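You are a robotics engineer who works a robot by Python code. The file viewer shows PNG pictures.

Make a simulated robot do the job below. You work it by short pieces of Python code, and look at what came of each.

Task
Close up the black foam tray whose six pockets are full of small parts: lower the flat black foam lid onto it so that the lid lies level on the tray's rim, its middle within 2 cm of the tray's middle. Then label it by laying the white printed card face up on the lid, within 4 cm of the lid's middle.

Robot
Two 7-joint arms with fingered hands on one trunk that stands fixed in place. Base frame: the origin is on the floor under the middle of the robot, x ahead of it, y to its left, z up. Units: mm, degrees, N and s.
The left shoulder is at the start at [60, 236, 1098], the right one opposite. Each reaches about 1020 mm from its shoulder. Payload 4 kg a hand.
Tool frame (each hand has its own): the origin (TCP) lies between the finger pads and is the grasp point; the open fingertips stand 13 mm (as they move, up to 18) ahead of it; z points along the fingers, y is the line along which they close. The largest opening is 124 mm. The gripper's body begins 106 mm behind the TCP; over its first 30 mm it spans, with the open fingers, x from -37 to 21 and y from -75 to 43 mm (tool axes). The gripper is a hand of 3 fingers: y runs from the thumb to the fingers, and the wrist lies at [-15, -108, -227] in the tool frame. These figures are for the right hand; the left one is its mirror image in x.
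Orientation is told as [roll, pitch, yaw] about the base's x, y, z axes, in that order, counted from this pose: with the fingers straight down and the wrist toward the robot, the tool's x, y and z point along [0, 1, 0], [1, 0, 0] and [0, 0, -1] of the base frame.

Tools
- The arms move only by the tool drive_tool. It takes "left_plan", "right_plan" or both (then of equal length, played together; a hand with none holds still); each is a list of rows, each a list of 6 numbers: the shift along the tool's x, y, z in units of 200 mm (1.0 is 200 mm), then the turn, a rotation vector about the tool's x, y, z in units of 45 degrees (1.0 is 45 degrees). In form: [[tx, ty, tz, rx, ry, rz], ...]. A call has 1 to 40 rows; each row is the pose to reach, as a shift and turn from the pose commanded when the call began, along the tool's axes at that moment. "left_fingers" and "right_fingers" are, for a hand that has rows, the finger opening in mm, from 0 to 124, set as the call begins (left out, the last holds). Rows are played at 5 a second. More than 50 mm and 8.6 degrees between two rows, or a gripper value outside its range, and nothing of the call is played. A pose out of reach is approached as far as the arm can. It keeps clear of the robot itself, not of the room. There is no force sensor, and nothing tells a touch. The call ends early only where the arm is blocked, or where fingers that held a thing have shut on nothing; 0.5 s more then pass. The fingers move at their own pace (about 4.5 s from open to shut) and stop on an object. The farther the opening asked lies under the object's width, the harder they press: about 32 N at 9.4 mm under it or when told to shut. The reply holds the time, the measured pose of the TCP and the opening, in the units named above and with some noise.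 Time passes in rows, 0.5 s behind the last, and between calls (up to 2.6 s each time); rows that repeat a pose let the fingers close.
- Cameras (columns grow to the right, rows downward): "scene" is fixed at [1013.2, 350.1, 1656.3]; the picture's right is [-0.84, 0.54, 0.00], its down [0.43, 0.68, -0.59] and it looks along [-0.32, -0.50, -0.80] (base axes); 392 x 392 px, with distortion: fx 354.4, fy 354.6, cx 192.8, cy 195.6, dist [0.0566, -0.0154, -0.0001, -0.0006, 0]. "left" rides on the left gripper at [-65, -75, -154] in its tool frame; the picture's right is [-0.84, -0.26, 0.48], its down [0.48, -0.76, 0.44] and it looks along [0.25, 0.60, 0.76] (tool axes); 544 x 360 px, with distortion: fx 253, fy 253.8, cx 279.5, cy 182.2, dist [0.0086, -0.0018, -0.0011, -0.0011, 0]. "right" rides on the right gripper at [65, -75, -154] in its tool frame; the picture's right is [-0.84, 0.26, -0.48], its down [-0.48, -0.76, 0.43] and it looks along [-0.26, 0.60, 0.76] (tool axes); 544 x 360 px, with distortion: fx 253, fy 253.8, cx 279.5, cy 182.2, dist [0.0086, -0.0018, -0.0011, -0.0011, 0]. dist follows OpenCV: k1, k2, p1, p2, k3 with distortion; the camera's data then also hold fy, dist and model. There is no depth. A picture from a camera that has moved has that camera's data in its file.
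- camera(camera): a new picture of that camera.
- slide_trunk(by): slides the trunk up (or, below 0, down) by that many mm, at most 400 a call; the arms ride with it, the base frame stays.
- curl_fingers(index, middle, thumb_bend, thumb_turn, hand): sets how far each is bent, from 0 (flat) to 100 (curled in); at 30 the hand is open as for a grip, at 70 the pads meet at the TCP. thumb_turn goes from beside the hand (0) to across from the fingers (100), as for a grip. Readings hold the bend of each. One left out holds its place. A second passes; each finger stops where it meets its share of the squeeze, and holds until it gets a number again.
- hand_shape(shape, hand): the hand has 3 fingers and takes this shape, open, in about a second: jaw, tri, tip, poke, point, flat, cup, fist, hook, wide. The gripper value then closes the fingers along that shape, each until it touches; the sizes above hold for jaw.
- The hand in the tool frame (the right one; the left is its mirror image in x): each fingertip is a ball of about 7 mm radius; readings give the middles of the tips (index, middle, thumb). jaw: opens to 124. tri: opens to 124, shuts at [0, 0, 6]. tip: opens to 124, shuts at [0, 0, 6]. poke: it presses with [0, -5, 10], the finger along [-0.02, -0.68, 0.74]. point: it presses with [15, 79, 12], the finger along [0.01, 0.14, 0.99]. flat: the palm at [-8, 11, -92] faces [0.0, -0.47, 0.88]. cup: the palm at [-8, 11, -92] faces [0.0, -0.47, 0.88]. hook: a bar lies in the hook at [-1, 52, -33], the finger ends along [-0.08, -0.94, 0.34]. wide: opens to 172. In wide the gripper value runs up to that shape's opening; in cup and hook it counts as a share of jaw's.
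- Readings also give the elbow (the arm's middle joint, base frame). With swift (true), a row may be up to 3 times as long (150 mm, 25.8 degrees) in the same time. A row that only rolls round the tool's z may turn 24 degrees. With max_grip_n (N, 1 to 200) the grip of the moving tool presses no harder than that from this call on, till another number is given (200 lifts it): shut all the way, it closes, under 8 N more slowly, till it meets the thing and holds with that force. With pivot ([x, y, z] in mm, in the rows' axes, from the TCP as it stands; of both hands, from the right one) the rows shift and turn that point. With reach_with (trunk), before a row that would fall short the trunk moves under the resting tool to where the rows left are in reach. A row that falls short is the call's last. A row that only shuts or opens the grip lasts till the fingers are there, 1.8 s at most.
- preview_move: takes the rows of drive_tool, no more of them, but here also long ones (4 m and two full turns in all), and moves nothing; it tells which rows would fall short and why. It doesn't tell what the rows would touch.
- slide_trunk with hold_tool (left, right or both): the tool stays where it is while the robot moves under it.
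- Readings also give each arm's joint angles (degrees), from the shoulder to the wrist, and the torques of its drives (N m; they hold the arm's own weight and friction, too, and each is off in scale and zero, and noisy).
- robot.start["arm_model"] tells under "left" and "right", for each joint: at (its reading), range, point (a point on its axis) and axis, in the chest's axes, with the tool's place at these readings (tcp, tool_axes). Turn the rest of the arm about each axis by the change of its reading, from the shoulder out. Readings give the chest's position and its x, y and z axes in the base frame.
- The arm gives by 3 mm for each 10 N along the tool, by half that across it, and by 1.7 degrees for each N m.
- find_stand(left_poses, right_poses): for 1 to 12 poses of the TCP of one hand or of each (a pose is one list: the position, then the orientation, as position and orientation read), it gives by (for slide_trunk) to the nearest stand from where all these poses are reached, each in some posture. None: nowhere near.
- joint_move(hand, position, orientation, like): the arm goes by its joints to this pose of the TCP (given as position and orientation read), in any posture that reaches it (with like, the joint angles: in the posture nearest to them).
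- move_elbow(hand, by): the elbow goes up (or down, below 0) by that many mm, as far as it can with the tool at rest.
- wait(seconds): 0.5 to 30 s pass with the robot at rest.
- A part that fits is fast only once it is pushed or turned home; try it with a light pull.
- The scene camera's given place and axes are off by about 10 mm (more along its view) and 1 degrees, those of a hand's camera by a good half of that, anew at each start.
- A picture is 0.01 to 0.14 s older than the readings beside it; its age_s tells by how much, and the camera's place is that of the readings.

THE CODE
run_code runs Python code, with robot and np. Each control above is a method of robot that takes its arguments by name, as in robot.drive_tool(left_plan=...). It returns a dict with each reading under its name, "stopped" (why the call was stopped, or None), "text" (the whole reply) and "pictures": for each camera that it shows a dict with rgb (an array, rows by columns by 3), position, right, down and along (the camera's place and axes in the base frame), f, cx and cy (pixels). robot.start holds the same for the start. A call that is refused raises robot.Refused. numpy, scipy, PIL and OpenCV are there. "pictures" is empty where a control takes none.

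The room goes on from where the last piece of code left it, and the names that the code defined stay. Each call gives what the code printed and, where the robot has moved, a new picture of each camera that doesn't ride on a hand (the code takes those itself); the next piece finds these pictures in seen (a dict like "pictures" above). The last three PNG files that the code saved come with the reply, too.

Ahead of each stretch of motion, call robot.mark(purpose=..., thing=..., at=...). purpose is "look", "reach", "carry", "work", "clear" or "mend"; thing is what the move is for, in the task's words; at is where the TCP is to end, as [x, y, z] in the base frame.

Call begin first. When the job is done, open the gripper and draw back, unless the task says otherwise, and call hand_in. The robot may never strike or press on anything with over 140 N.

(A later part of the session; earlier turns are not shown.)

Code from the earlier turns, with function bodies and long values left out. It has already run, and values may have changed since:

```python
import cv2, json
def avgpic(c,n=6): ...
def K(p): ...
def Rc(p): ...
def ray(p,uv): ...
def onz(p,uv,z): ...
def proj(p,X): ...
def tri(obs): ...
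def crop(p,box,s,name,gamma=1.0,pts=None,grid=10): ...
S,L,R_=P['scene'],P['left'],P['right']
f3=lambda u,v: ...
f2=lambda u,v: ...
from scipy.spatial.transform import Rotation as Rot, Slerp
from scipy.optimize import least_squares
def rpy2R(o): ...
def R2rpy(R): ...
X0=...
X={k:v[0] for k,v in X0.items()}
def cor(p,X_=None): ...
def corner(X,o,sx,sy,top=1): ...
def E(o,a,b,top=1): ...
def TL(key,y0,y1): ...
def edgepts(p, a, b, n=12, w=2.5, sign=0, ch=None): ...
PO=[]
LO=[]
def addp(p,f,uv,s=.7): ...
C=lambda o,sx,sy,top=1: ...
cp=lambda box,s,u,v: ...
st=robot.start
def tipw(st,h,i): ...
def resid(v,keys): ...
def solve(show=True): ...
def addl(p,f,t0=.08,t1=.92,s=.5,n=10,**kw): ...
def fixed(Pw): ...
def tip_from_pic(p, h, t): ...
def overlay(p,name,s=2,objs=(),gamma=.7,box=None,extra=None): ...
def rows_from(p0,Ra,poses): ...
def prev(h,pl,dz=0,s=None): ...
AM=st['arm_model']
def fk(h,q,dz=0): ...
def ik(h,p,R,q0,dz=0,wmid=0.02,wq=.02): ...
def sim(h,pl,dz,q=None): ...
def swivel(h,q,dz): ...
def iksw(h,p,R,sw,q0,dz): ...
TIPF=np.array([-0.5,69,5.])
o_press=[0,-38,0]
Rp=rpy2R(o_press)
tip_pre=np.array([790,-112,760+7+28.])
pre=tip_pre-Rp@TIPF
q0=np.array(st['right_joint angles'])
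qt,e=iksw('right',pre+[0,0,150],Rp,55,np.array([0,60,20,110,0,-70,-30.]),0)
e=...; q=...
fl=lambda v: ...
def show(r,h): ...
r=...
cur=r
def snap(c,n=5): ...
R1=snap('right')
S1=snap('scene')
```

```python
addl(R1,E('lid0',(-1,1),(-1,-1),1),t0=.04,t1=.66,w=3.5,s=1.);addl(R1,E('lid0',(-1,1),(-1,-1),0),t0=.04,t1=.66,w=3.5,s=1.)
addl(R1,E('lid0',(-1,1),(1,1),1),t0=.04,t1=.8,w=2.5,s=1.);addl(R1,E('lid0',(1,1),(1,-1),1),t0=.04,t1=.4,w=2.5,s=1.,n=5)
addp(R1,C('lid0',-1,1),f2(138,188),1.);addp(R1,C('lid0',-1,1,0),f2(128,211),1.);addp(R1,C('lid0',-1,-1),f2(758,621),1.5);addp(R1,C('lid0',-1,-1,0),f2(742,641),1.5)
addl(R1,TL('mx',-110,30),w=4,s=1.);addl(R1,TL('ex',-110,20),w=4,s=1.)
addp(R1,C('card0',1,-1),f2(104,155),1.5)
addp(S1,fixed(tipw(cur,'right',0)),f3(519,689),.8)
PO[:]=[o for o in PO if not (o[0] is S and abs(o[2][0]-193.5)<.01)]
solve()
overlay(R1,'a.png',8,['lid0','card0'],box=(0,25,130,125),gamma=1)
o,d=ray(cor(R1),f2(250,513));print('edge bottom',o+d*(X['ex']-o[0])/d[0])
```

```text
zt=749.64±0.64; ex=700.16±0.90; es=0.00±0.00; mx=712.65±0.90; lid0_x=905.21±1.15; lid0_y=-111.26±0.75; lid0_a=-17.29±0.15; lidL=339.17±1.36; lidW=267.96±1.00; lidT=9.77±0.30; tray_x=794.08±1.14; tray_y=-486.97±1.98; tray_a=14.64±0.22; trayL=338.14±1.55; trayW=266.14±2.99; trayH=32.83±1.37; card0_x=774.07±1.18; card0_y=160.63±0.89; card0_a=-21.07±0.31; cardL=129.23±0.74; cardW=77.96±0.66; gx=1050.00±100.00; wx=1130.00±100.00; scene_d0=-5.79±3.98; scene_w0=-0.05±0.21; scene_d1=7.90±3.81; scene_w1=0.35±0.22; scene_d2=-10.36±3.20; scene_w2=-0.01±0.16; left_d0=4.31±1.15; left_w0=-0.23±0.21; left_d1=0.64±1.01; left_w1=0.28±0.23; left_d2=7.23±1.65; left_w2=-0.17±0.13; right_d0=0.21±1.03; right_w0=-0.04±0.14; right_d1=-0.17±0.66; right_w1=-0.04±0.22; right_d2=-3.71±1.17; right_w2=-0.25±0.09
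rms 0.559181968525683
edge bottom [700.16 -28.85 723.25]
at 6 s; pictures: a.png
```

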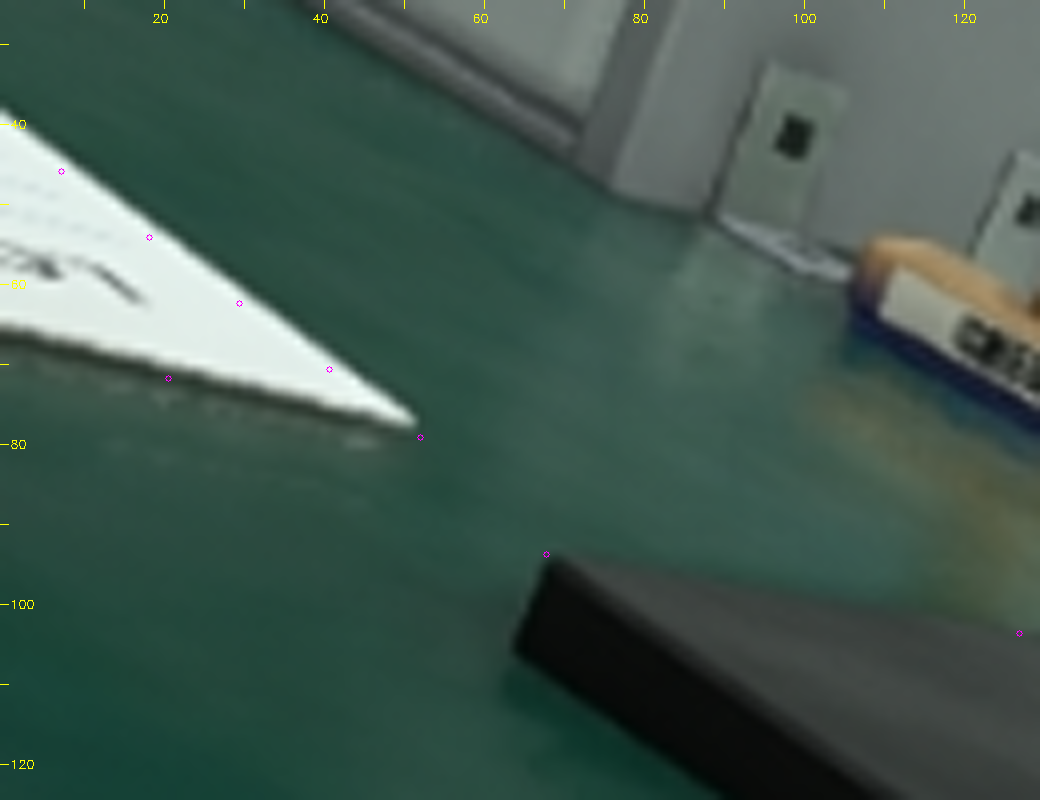

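```python
from scipy.interpolate import PchipInterpolator
CMD={h:[np.array(cur[h+'_position'],float),np.array(cur[h+'_orientation'],float)] for h in ['left','right']}
def path(h,wps,v=35,w=7.5,nmin=1):
    Q=np.array([np.r_[CMD[h][0],CMD[h][1]]]+[np.r_[p,o] for p,o in wps],float)
    def cost(a,b): return max(np.linalg.norm(a[:3]-b[:3])/v,np.degrees(Rot.from_matrix(rpy2R(a[3:]).T@rpy2R(b[3:])).magnitude())/w,1e-6)
    s=np.r_[0,np.cumsum([cost(Q[i],Q[i+1]) for i in range(len(Q)-1)])]
    f=PchipInterpolator(s,Q);ss=np.linspace(0,s[-1],300);D=f(ss)
    c=np.r_[0,np.cumsum([cost(D[i],D[i+1]) for i in range(len(D)-1)])]
    n=nmin
    while True:
        wt=np.array([min(1,(i+1)/2.,(n-i)/2.5) for i in range(n)])
        if wt.sum()>=c[-1]: break
        n+=1
    return f(np.interp(np.cumsum(wt)/wt.sum()*c[-1],c,ss))
def rows_of(h,D): return rows_from(CMD[h][0],rpy2R(CMD[h][1]),[(d[:3],rpy2R(d[3:])) for d in D])
def go(h,wps,fingers=None,v=35,w=7.5,nmin=1,hold=0,quiet=False,**kw):
    global cur
    D=path(h,wps,v,w,nmin);rows=rows_of(h,D);rows+=[rows[-1]]*hold
    a={h+'_plan':rows,**kw}
    if fingers is not None: a[h+'_fingers']=float(fingers)
    cur=robot.drive_tool(**a);CMD[h]=[D[-1][:3].copy(),D[-1][3:].copy()]
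    print('rows',len(rows),'cmd',CMD[h])
    if not quiet or cur['stopped']: show(cur,h)
    if cur['stopped']: print(cur['text'])
    return cur
def pv(h,wps): print(robot.preview_move(**{h+'_plan':rows_of(h,[np.r_[p,o] for p,o in wps])})['text'])
p,o=CMD['right']
pv('right',[(p+[0,0,-31],o),(p+[-72,0,-31],o),([668,-112,755],[0,-90,0]),([668,-112,810],[0,-96,0]),([620,-350,830],[0,-96,16]),([619,-588,790],[0,-96,32]),([585,-545,790],[0,-75,25])])
robot.mark(purpose='reach',thing='black foam lid',at=fl(p+[1,0,-31]))
go('right',[(p+[1,0,-31],o)],v=14)
print([tipw(cur,'right',i) for i in range(3)])
R2=snap('right');overlay(R2,'a.png',2,['lid0'])
```

```text
every row is in reach
right fingertips at the last pose, as now bent (base frame): [[602.0, -529.0, 855.0], [610.0, -544.0, 855.0], [571.0, -552.0, 722.0]]
rows 4 cmd [array([ 732.9, -111. ,  725.3]), array([  0. , -37.7,   0. ])]
t 7.4 stopped None chest [2.6, -1.5, 949.8]
   right position [732.8, -111.1, 725.5]
   right orientation [0.0, -37.9, 0.1]
   right opening 123.7
   right bend [30.0, 30.0, 30.0, 98.0]
   right fingertips [[8.1, 69.7, 5.1], [-8.5, 69.9, 5.3], [-0.3, -68.8, 2.3]]
   right joint angles [23.6, 60.9, 37.7, 116.4, 9.7, -70.7, -55.1]
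   right joint torques [-7.79, -16.64, 8.01, -0.96, -0.68, -0.29, 0.01]
   right elbow [404.3, -408.2, 1065.1]
[array([ 790.92, -102.9 ,  764.29]), array([ 791.23, -119.5 ,  764.26]), array([ 679.92, -111.49,  681.42])]
at 7 s; pictures: scene, a.png
```

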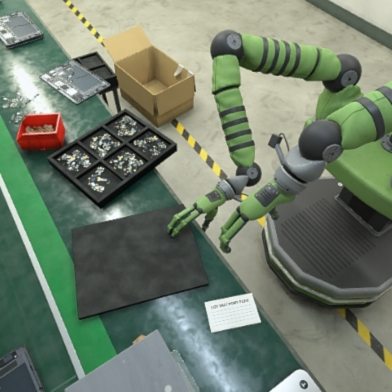

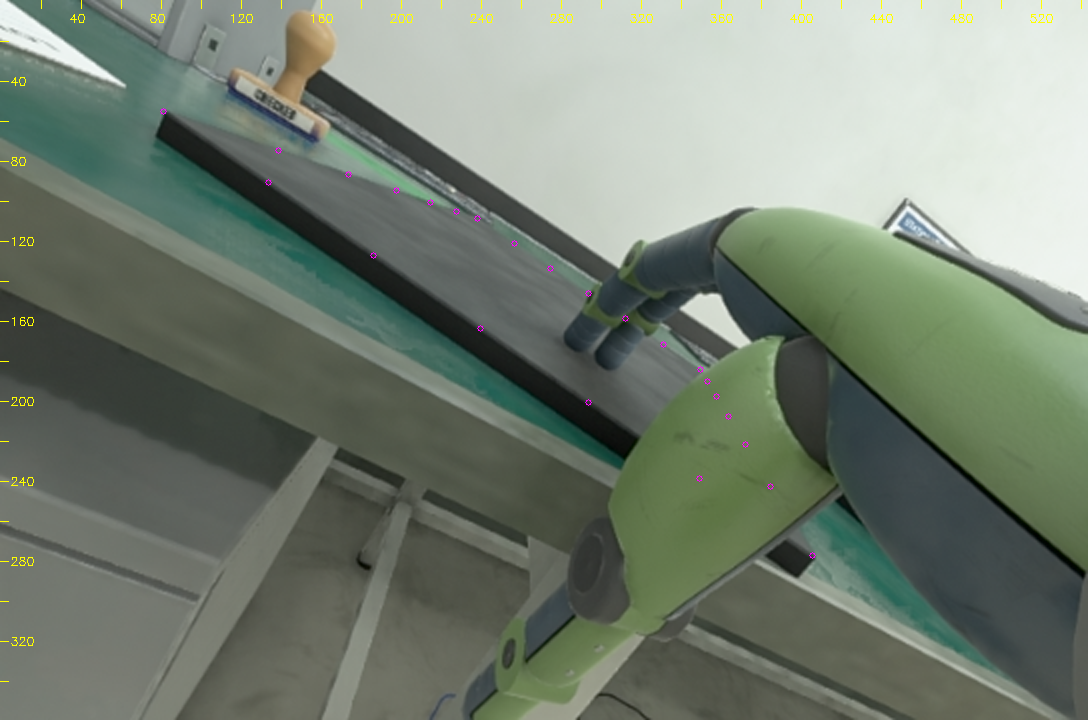

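```python
p,o=CMD['right']
robot.mark(purpose='work',thing='black foam lid',at=fl(p+[-73,0,-1]))
go('right',[(p+[-6,0,-1],o),(p+[-73,0,-1],o)],v=12)
print([tipw(cur,'right',i) for i in range(3)])
R3=snap('right');S3=snap('scene');L3=snap('left')
def newobj(n,x,y,a):
    for k,v,s in [('_x',x,50),('_y',y,50),('_a',a,15)]: X0[n+k]=(v,s);X[n+k]=v
newobj('lid1',X['lid0_x']-72,X['lid0_y'],X['lid0_a'])
overlay(R3,'a.png',2,['lid1']);overlay(S3,'b.png',3,['lid1']);overlay(L3,'c.png',2,['lid1','card0'])
```

```text
rows 8 cmd [array([ 659.9, -111. ,  724.3]), array([  0. , -37.7,   0. ])]
t 9.7 stopped None chest [1.8, 0.1, 950.3]
   right position [660.5, -111.6, 725.6]
   right orientation [0.0, -38.2, 0.1]
   right opening 123.6
   right bend [30.0, 29.0, 30.0, 98.0]
   right fingertips [[8.0, 69.1, 4.8], [-8.5, 69.9, 5.3], [-0.3, -68.8, 2.3]]
   right joint angles [25.3, 59.6, 38.0, 128.5, 8.5, -80.7, -53.2]
   right joint torques [-6.33, -14.9, 6.54, 0.57, -0.15, -0.12, -0.06]
   right elbow [395.5, -420.0, 1070.3]
[array([ 717.76, -103.5 ,  764.56]), array([ 718.72, -120.  ,  764.66]), array([ 607.86, -111.99,  681.25])]
at 10 s; pictures: scene, a.png, b.png, c.png
```

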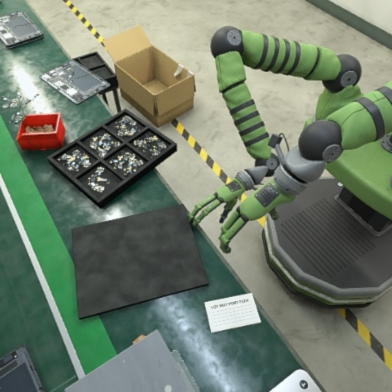

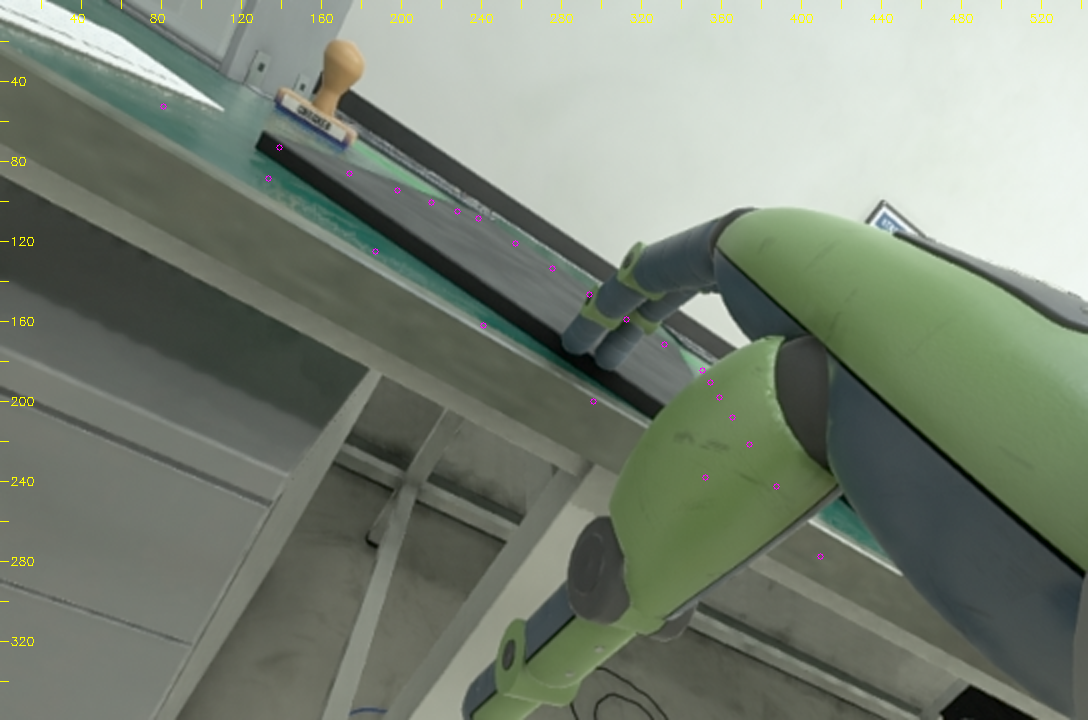

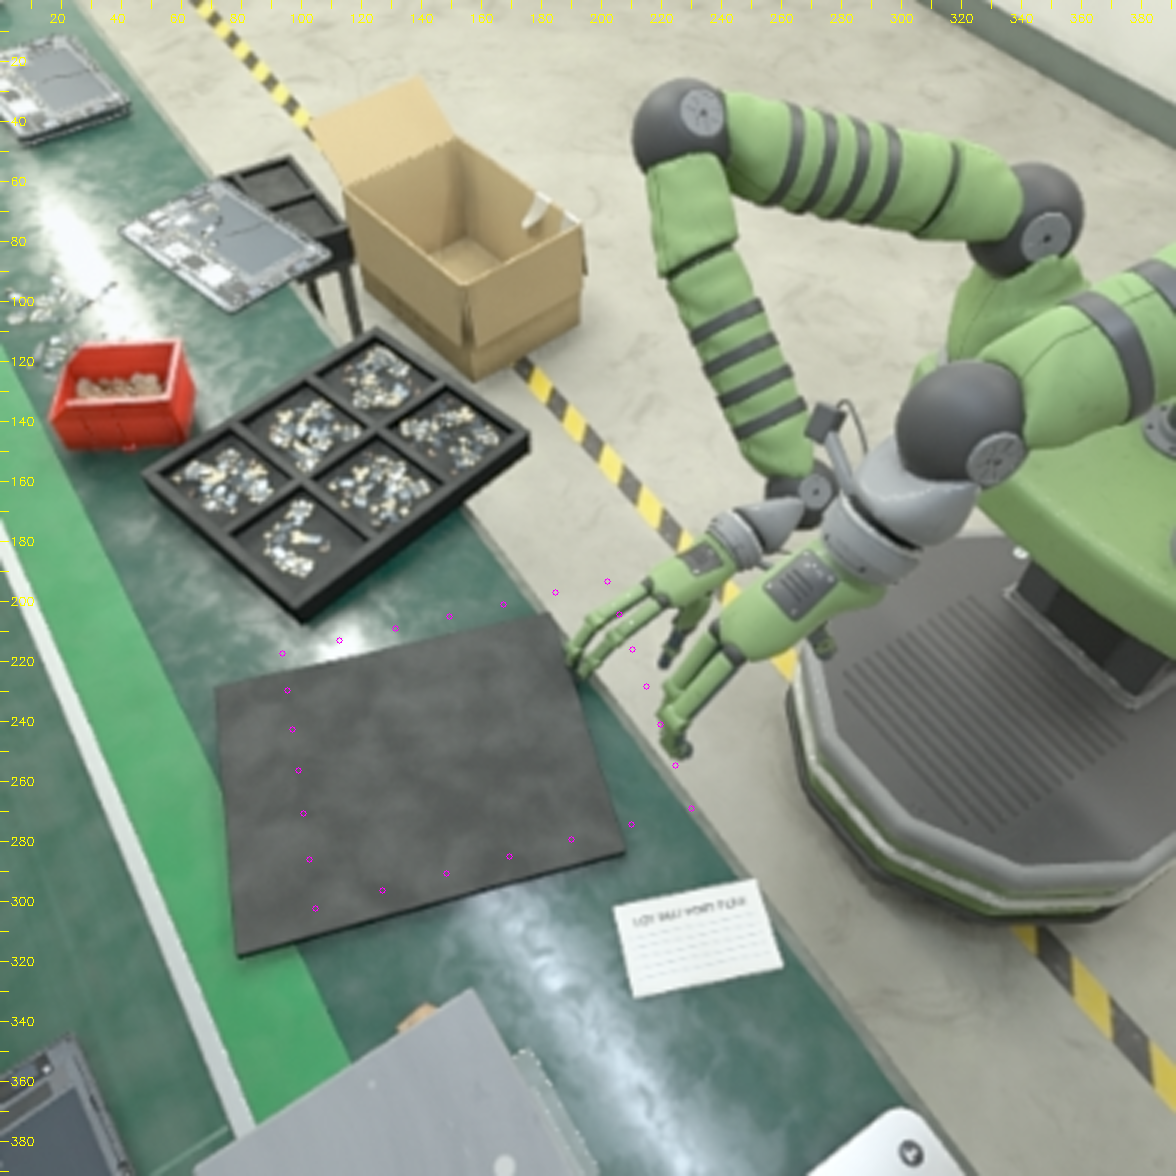

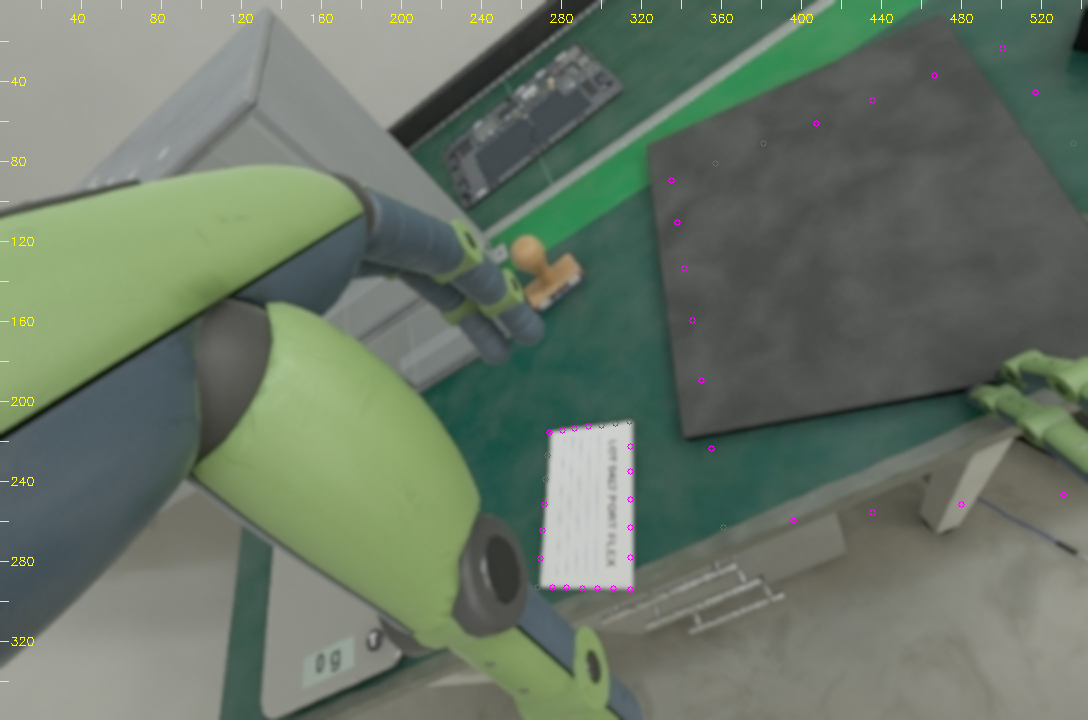

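```python
def shift(a,b,box):
    x0,y0,x1,y1=box;A=a['rgb'][y0:y1,x0:x1].mean(2).astype(np.float32);B=b['rgb'][y0:y1,x0:x1].mean(2).astype(np.float32)
    M=np.eye(2,3,dtype=np.float32);_,M=cv2.findTransformECC(A,B,M,cv2.MOTION_TRANSLATION);return M[:,2]
print('lid moved px',shift(S1,S3,(68,305,92,328)),shift(S1,S3,(195,272,218,295)))
p,o=CMD['right']
robot.mark(purpose='mend',thing='black foam lid',at=[739,-111,718.5])
go('right',[([668,-111,733],o),([732,-111,734],o),([739,-111,727],o),([739,-111,718.5],o)],v=18)
print([tipw(cur,'right',i) for i in range(3)])
robot.mark(purpose='work',thing='black foam lid',at=[662,-111,718.5])
go('right',[([719,-111,718.5],o)],v=8)
print([tipw(cur,'right',i) for i in range(3)])
S4=snap('scene');R4=snap('right')
X['lid1_x']=X['lid0_x']-20
overlay(R4,'a.png',2,['lid1']);overlay(S4,'b.png',5,['lid1'],box=(55,175,275,345))
```

```text
lid moved px [ 0.3  -0.11] [ 0.06 -0.  ]
rows 7 cmd [array([ 739. , -111. ,  718.5]), array([  0. , -37.7,   0. ])]
t 11.8 stopped None chest [1.0, -0.3, 946.5]
   right position [739.9, -111.0, 724.1]
   right orientation [0.0, -39.1, 0.0]
   right opening 123.3
   right bend [29.0, 29.0, 30.0, 98.0]
   right fingertips [[8.2, 70.3, 4.1], [-9.1, 69.6, 4.2], [-0.3, -68.8, 2.3]]
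   right joint angles [23.5, 61.9, 37.4, 115.2, 8.3, -71.0, -54.8]
   right joint torques [-6.52, -14.49, 5.47, -1.31, 0.48, 0.62, -0.08]
   right elbow [402.6, -409.9, 1056.2]
[array([ 797.04, -102.8 ,  765.25]), array([ 796.56, -120.1 ,  764.74]), array([ 687.96, -111.3 ,  678.92])]
rows 4 cmd [array([ 719. , -111. ,  718.5]), array([  0. , -37.7,   0. ])]
t 13.3 stopped None chest [1.7, 0.2, 948.1]
   right position [722.8, -111.8, 723.6]
   right orientation [-0.1, -39.1, 0.1]
   right opening 118.8
   right bend [29.0, 29.0, 33.0, 98.0]
   right fingertips [[9.3, 70.9, 4.0], [-9.1, 72.3, 3.9], [-0.3, -68.8, 2.3]]
   right joint angles [24.3, 61.6, 37.8, 118.2, 7.9, -73.4, -54.8]
   right joint torques [-5.8, -11.48, 3.48, 4.29, 1.78, 1.61, -0.16]
   right elbow [404.4, -409.2, 1058.5]
[array([ 780.34, -102.41,  765.2 ]), array([ 781.37, -120.8 ,  766.18]), array([ 670.86, -112.19,  678.43])]
at 13 s; pictures: scene, a.png, b.png
```

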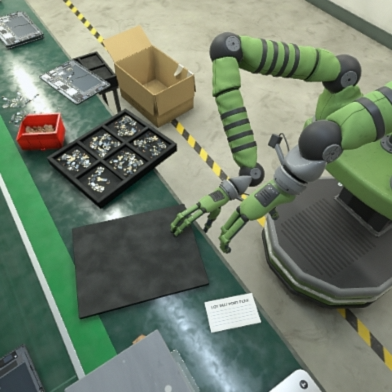

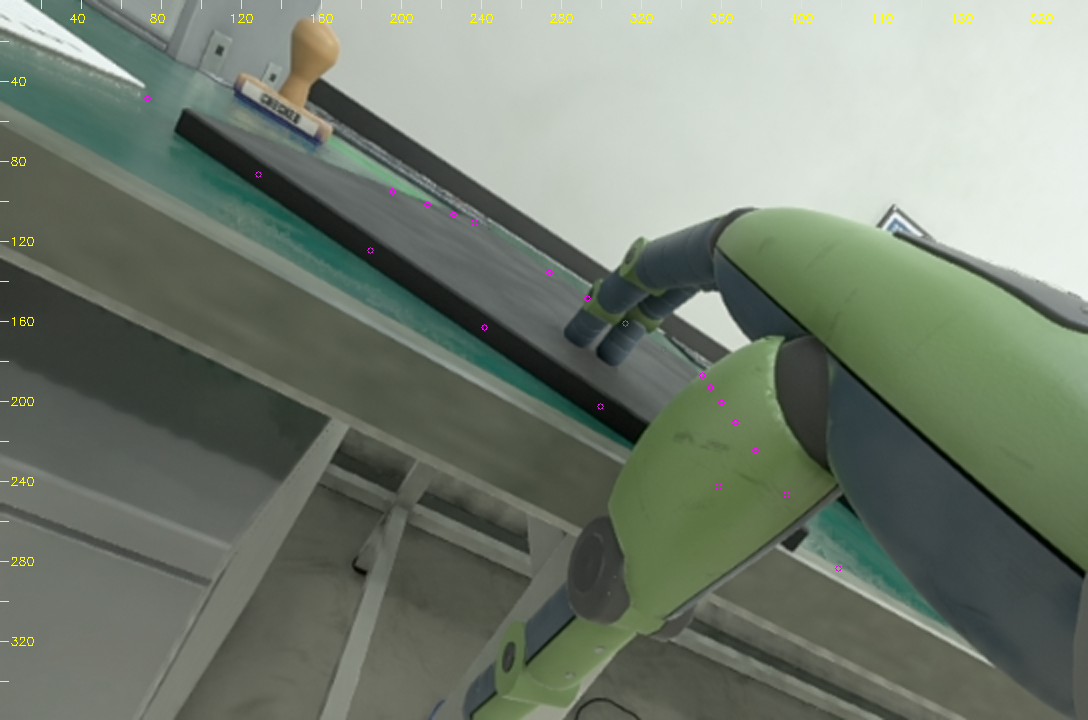

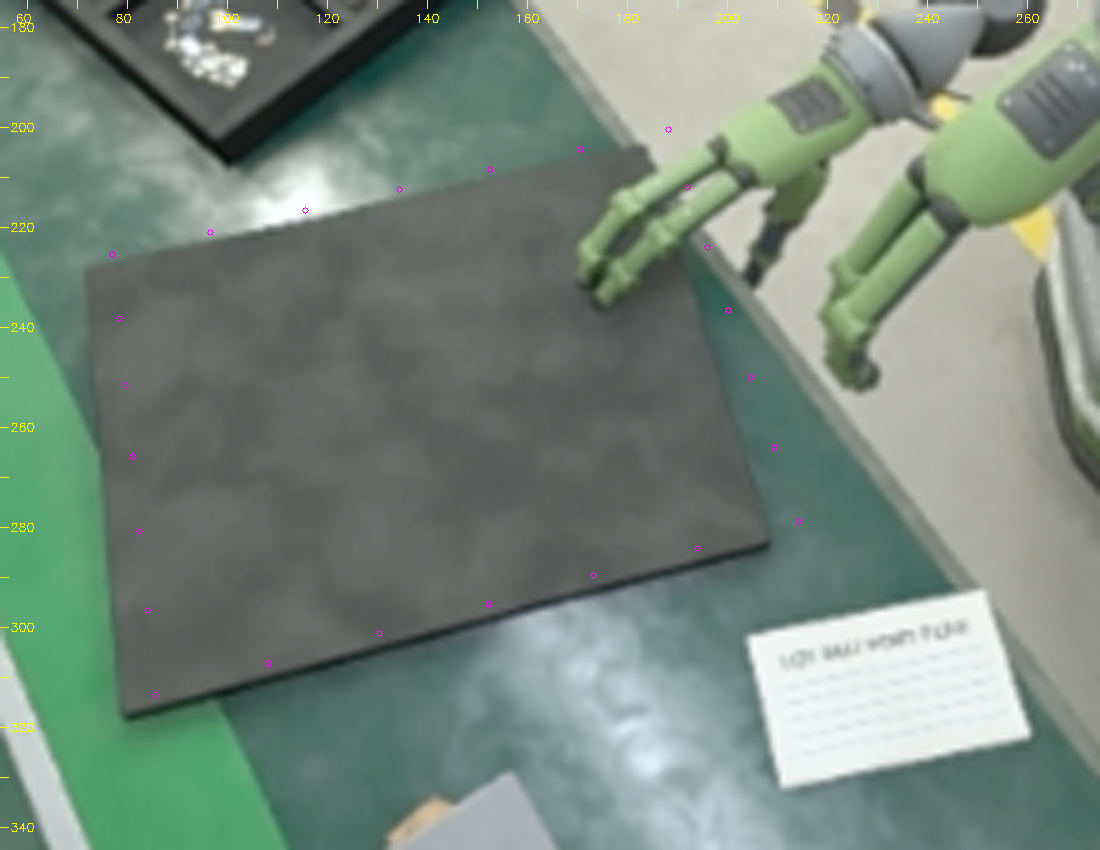

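```python
print('lid moved px',shift(S1,S4,(68,305,92,328)),shift(S1,S4,(195,272,218,295)),shift(S1,S4,(62,218,84,240)))
def force(h,s,tau0,tp,dz=-150):
    q=np.array(s[h+'_joint angles']);J=[]
    def tipf(q):
        p,R,_=fk(h,q,dz);return (p+R@tp)/1000
    for i in range(7):
        e=np.zeros(7);e[i]=.1;J.append((tipf(q+e)-tipf(q-e))/np.radians(.2))
    J=np.array(J);W=1/np.array([.7,1,.6,.6,.15,.15,.1]);d=np.array(s[h+'_joint torques'])-tau0
    F=np.linalg.lstsq(-J*W[:,None],d*W,rcond=None)[0];return F,d+J@F
print(force('right',cur,np.array([-8.08,-17.76,8.43,-1.5,-.85,-0.58,0.04]),TIPF))
for n,k in [('NR',(-1,-1)),('NL',(-1,1)),('FL',(1,1)),('FR',(1,-1))]: print(n,corner(X,'lid0',*k),corner(X,'tray',*k),corner(X,'card0',*k))
print('stamp',[onz(cor(L),f2(*u),750) for u in [(535,310),(583,275)]],'box',[onz(cor(L),f2(*u),750) for u in [(420,392),(475,360),(490,250)]])
for tipp in [[1060,-215,757],[1075,-165,757],[1092,-112,757]]:
  for oo in [[0,0,0],[0,-5,0],[0,-30,0],[0,-45,0]]:
    for tp,nm in [(TIPF,'open'),(np.array([0,20,7.]),'shut')]:
        pp=np.array(tipp)-rpy2R(oo)@tp
        print(tipp,oo,nm,robot.find_stand(right_poses=[fl(pp)+oo])['text'],'wrist dist',round(np.linalg.norm(pp+rpy2R(oo)@[-15,-108,-227]-[60,-236,950])))
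```

```text
lid moved px [ 1.03 -0.55] [ 0.15 -0.2 ] [0.5  0.02]
(array([ 8.44, -0.17, 10.3 ]), array([ 0.3 , -1.23,  0.17,  0.09,  0.02,  0.06, -0.02]))
NR [ 703.48 -188.81  759.41] [ 664.14 -658.46  782.46] [699.76 147.48 750.44]
NL [783.1   67.05 759.41] [ 596.86 -400.96  782.46] [727.79 220.23 750.44]
FL [1106.95  -33.72  759.41] [ 924.02 -315.49  782.46] [848.38 173.77 750.44]
FR [1027.33 -289.58  759.41] [ 991.29 -572.99  782.46] [820.35 101.02 750.44]
stamp [array([991.38, 151.6 , 750.  ]), array([998.02,  89.22, 750.  ])] box [array([976.42, 312.68, 750.  ]), array([974.57, 235.23, 750.  ]), array([1119.45,  183.04,  750.  ])]
[1060, -215, 757] [0, 0, 0] open by: None wrist dist 824
[1060, -215, 757] [0, 0, 0] shut by: None wrist dist 873
[1060, -215, 757] [0, -5, 0] open by: None wrist dist 804
[1060, -215, 757] [0, -5, 0] shut by: None wrist dist 853
[1060, -215, 757] [0, -30, 0] open by: -100.0 wrist dist 735
[1060, -215, 757] [0, -30, 0] shut by: None wrist dist 774
[1060, -215, 757] [0, -45, 0] open by: -100.0 wrist dist 727
[1060, -215, 757] [0, -45, 0] shut by: None wrist dist 753
[1075, -165, 757] [0, 0, 0] open by: None wrist dist 841
[1075, -165, 757] [0, 0, 0] shut by: None wrist dist 890
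[1075, -165, 757] [0, -5, 0] open by: None wrist dist 821
[1075, -165, 757] [0, -5, 0] shut by: None wrist dist 869
[1075, -165, 757] [0, -30, 0] open by: None wrist dist 752
[1075, -165, 757] [0, -30, 0] shut by: None wrist dist 791
[1075, -165, 757] [0, -45, 0] open by: -100.0 wrist dist 744
[1075, -165, 757] [0, -45, 0] shut by: None wrist dist 770
[1092, -112, 757] [0, 0, 0] open by: None wrist dist 863
[1092, -112, 757] [0, 0, 0] shut by: None wrist dist 911
[1092, -112, 757] [0, -5, 0] open by: None wrist dist 843
[1092, -112, 757] [0, -5, 0] shut by: None wrist dist 891
[1092, -112, 757] [0, -30, 0] open by: None wrist dist 775
[1092, -112, 757] [0, -30, 0] shut by: None wrist dist 813
[1092, -112, 757] [0, -45, 0] open by: None wrist dist 766
[1092, -112, 757] [0, -45, 0] shut by: None wrist dist 792
at 13 s; pictures: scene
```

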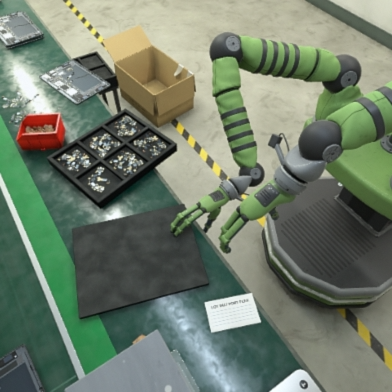

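```python
def fitobj(n,pts=(),lines=(),show=True):
    keys=[n+'_x',n+'_y',n+'_a']
    global PO,LO
    sP,sL=PO,LO
    try:
        PO=[];LO=[]
        for a in pts: addp(*a)
        if pts:
            o=least_squares(resid,[X[k] for k in keys],args=(keys,));X.update(zip(keys,o.x))
        for it in range(2 if lines else 0):
            LO=[]
            for p,f,kw in lines: addl(p,f,**kw)
            o=least_squares(resid,[X[k] for k in keys],args=(keys,),loss='soft_l1');X.update(zip(keys,o.x))
        if show: print(n,o.x,'rms',np.sqrt(np.mean(o.fun**2)))
    finally: PO,LO=sP,sL
X['lid1_x']=X['lid0_x']-2
FAR=((1,1),(1,-1));RIGHT=((1,-1),(-1,-1));NEAR=((-1,1),(-1,-1));LEFT=((-1,1),(1,1))
fitobj('lid1',[(R4,C('lid1',-1,1),f2(184,108),1.),(R4,C('lid1',-1,1,0),f2(174,130),1.),(R4,C('lid1',-1,-1),f2(809,534),1.5)],
 [(S4,E('lid1',*FAR),dict(w=2)),(S4,E('lid1',*RIGHT),dict(w=2)),(S4,E('lid1',*NEAR),dict(w=2,t1=.6)),(R4,E('lid1',*NEAR,0),dict(w=3,t1=.7,s=1.))])
def lidpt(pose,u,v,z=0):
    a=np.radians(pose[2]);return np.array([pose[0]+u*np.cos(a)-v*np.sin(a),pose[1]+u*np.sin(a)+v*np.cos(a),z])
pose1=np.array([X['lid1_x'],X['lid1_y'],X['lid1_a']]);pose2=np.array([829,-122,0.])
HW=X['lidW']/2;HL=X['lidL']/2
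oR=np.array([0,-37.7,0]);oL=np.array([0,5,-17.]);iR=np.array([8,69,5.]);iL=np.array([-8.5,69,5.])
def tcpR(pose,gap,z=756): return lidpt(pose,-HL+95,-(HW+7+gap),z)-rpy2R(oR)@iR
def tcpL(pose,gap,z=756.5): return lidpt(pose,-HL+95,(HW+7+gap),z)-rpy2R(oL)@iL
print(tcpR(pose1,9),tcpL(pose1,9),tcpR(pose2,-4),tcpL(pose2,-4))
pv('right',[(tcpR(pose1,9),oR),(tcpR(pose2,-4),oR)]);pv('left',[(tcpL(pose1,9),oL)]);pv('left',[(tcpL(pose1,9),oL),(tcpL(pose2,-4),oL)])
show(cur,'left');print(CMD)
```

```text
lid1 [ 903.79 -112.08  -17.19] rms 1.0604733020161783
[ 730.55 -241.31  717.76] [814.04  81.34 767.49] [ 696.76 -266.98  717.76] [691.58  43.08 767.49]
every row is in reach
right fingertips at the last pose, as now bent (base frame): [[756.0, -259.0, 758.0], [757.0, -277.0, 759.0], [644.0, -268.0, 674.0]]
every row is in reach
left fingertips at the last pose, as now bent (base frame): [[877.0, 54.0, 758.0], [882.0, 70.0, 758.0], [748.0, 101.0, 772.0]]
every row is in reach
left fingertips at the last pose, as now bent (base frame): [[754.0, 15.0, 757.0], [759.0, 32.0, 757.0], [625.0, 63.0, 772.0]]
t 13.3 stopped None chest [1.7, 0.2, 948.1]
   left position [692.6, 88.4, 978.0]
   left orientation [0.1, 0.1, 0.0]
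   left opening 123.7
   left bend [30.0, 30.0, 30.0, 98.0]
   left fingertips [[-8.8, 69.2, 4.8], [9.6, 69.3, 5.9], [0.1, -68.9, 2.3]]
   left joint angles [-48.9, 31.9, -38.1, 90.3, -16.2, 33.6, 24.9]
   left joint torques [-5.58, -13.34, -1.69, -10.26, -0.2, -0.92, 0.16]
   left elbow [232.9, 192.6, 1303.3]
{'left': [array([692.5,  88.3, 978.5]), array([0.1, 0.1, 0. ])], 'right': [array([ 719. , -111. ,  718.5]), array([  0. , -37.7,   0. ])]}
at 13 s; pictures: scene
```

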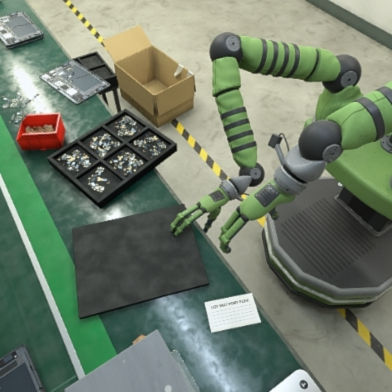

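```python
def go2(wl,wr,v=35,w=7.5,lf=None,rf=None,nmin=1,**kw):
    global cur
    n=max(len(path('left',wl,v,w,nmin)),len(path('right',wr,v,w,nmin)))
    DL=path('left',wl,v,w,n);DR=path('right',wr,v,w,n);a=dict(left_plan=rows_of('left',DL),right_plan=rows_of('right',DR),**kw)
    if lf is not None: a['left_fingers']=float(lf)
    if rf is not None: a['right_fingers']=float(rf)
    cur=robot.drive_tool(**a)
    for h,D in [('left',DL),('right',DR)]:
        CMD[h]=[D[-1][:3].copy(),D[-1][3:].copy()];print('rows',n,'cmd',CMD[h]);show(cur,h);print('   tips',[tipw(cur,h,i) for i in range(3)])
    if cur['stopped']: print(cur['text'])
aR=tcpR(pose1,9,759);aL=tcpL(pose1,9,762)
robot.mark(purpose='reach',thing='black foam lid',at=fl(aR))
go2([(aL+[-8,3,40],oL),(aL,oL)],[([724,-118,735],oR),(aR+[0,2,16],oR),(aR,oR)],v=28)
L5=snap('left');R5=snap('right');S5=snap('scene');st5=cur
overlay(L5,'a.png',2,['lid1','card0']);overlay(R5,'b.png',2,['lid1','tray']);overlay(S5,'c.png',3,['lid1'],extra=[tipw(cur,h,i) for h in ['left','right'] for i in range(3)])
```

```text
rows 11 cmd [array([814.04,  81.34, 772.99]), array([  0.,   5., -17.])]
t 16.8 stopped None chest [1.5, -0.3, 949.9]
   left position [814.0, 82.2, 775.0]
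   left orientation [0.1, 4.9, -17.1]
   left opening 123.7
   left bend [30.0, 30.0, 30.0, 98.0]
   left fingertips [[-8.8, 69.2, 4.8], [9.6, 69.3, 5.9], [0.1, -68.9, 2.3]]
   left joint angles [-18.6, 56.8, -14.8, 67.2, -5.8, 28.6, -4.6]
   left joint torques [-8.83, -24.2, -0.21, -9.3, -0.04, -0.85, 0.14]
   left elbow [398.5, 202.5, 1161.2]
   tips [array([876.92,  53.64, 764.29]), array([882.34,  71.23, 763.22]), array([748.23, 102.54, 778.59])]
rows 11 cmd [array([ 730.55, -241.31,  720.76]), array([  0. , -37.7,   0. ])]
t 16.8 stopped None chest [1.5, -0.3, 949.9]
   right position [730.2, -242.3, 719.4]
   right orientation [0.1, -38.0, 0.1]
   right opening 118.4
   right bend [30.0, 30.0, 25.0, 98.0]
   right fingertips [[8.8, 69.2, 5.2], [-9.5, 69.4, 4.6], [-0.3, -68.8, 2.3]]
   right joint angles [38.3, 54.0, 36.6, 118.8, -1.7, -59.8, -50.1]
   right joint torques [-7.23, -18.01, 8.2, -1.4, -0.8, -0.67, -0.06]
   right elbow [342.2, -489.3, 1079.9]
   tips [array([ 787.91, -233.39,  757.92]), array([ 787.75, -251.69,  758.49]), array([ 677.4 , -242.69,  675.23])]
at 17 s; pictures: scene, a.png, b.png, c.png
```

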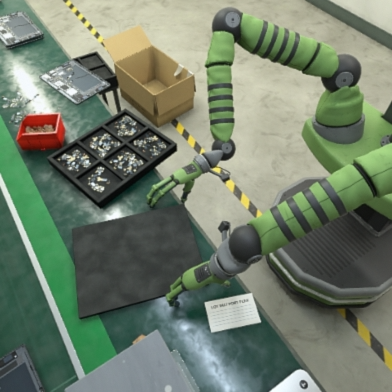

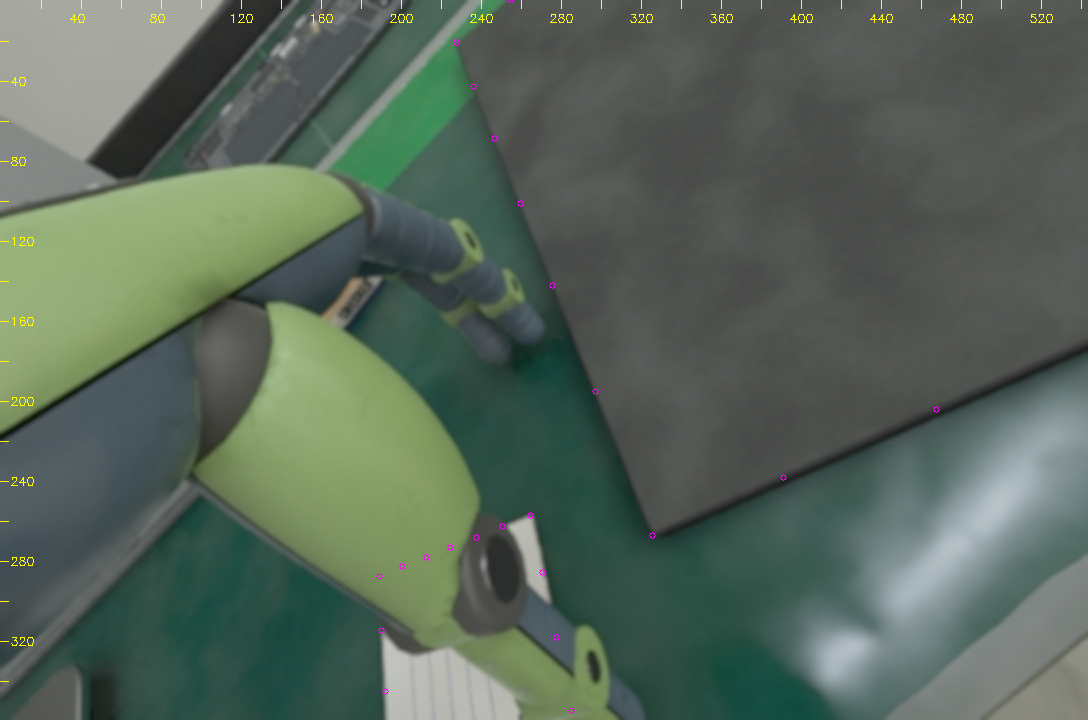

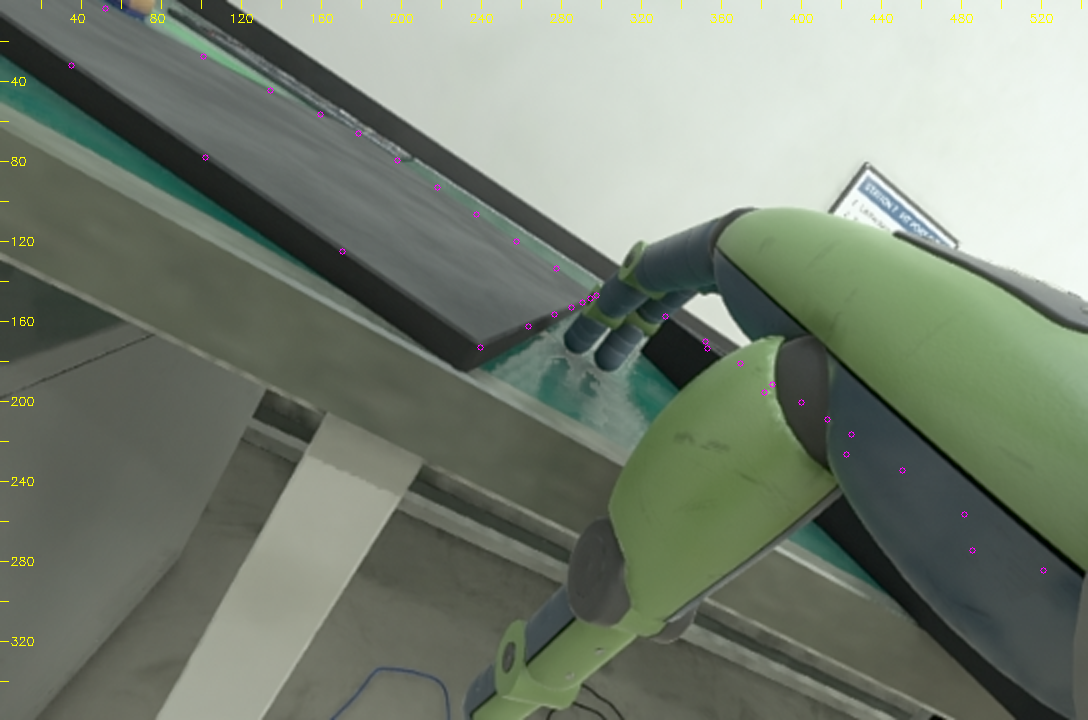

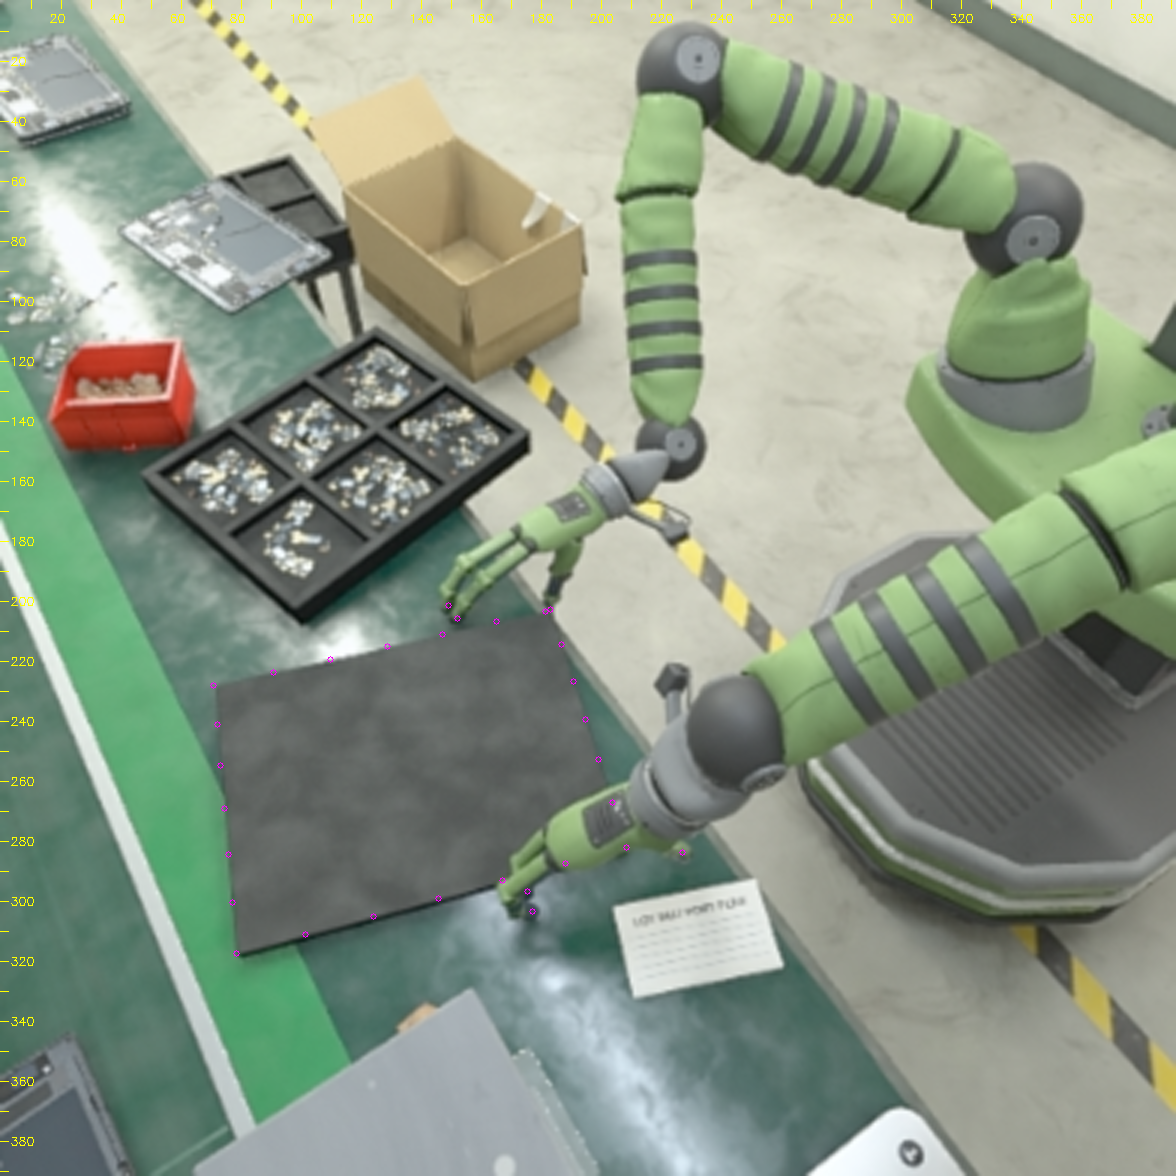

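```python
def sync(h): CMD[h]=[np.array(cur[h+'_position'],float),np.array(cur[h+'_orientation'],float)]
sync('left');sync('right')
robot.mark(purpose='reach',thing='black foam lid',at=fl(tcpR(pose1,-4)))
go2([(tcpL(pose1,4,757),oL),(tcpL(pose1,-4,757),oL)],[(tcpR(pose1,4),oR),(tcpR(pose1,-4),oR)],v=8)
print(force('right',cur,np.array(st5['right_joint torques']),iR)[0],force('left',cur,np.array(st5['left_joint torques']),iL)[0])
L6=snap('left');R6=snap('right')
overlay(L6,'a.png',5,['lid1'],box=(180,100,380,280));overlay(R6,'b.png',6,['lid1'],box=(210,110,380,230))
```

```text
rows 4 cmd [array([810.2 ,  68.92, 767.99]), array([  0.,   5., -17.])]
t 18.3 stopped None chest [1.4, -0.3, 950.0]
   left position [810.2, 70.3, 766.9]
   left orientation [-0.1, 4.7, -16.4]
   left opening 123.7
   left bend [30.0, 30.0, 30.0, 98.0]
   left fingertips [[-7.5, 68.9, 4.9], [9.1, 69.2, 4.2], [0.1, -68.9, 2.3]]
   left joint angles [-19.9, 57.3, -15.6, 68.2, -5.8, 27.2, -2.8]
   left joint torques [-11.31, -21.44, 1.89, -7.3, 0.47, -0.43, 0.16]
   left elbow [394.3, 193.8, 1162.4]
   tips [array([873.57,  43.82, 756.38]), array([878.6 ,  59.65, 757.03]), array([744.17,  89.83, 770.25])]
rows 4 cmd [array([ 734.39, -228.89,  717.76]), array([  0. , -37.7,   0. ])]
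t 18.3 stopped None chest [1.4, -0.3, 950.0]
   right position [734.9, -230.2, 719.7]
   right orientation [-0.2, -37.8, -0.3]
   right opening 123.4
   right bend [30.0, 30.0, 30.0, 98.0]
   right fingertips [[6.1, 68.0, 5.0], [-9.5, 69.4, 4.6], [-0.3, -68.8, 2.3]]
   right joint angles [36.4, 54.8, 36.4, 118.2, 0.2, -61.1, -50.9]
   right joint torques [-9.91, -17.78, 9.65, -0.79, -1.37, -0.01, -0.05]
   right elbow [349.3, -479.4, 1075.2]
   tips [array([ 791.74, -224.42,  757.41]), array([ 792.49, -240.02,  758.63]), array([ 681.95, -230.23,  675.72])]
[-1.85 -3.36  0.04] [1.02 3.85 2.63]
at 18 s; pictures: scene, a.png, b.png
```

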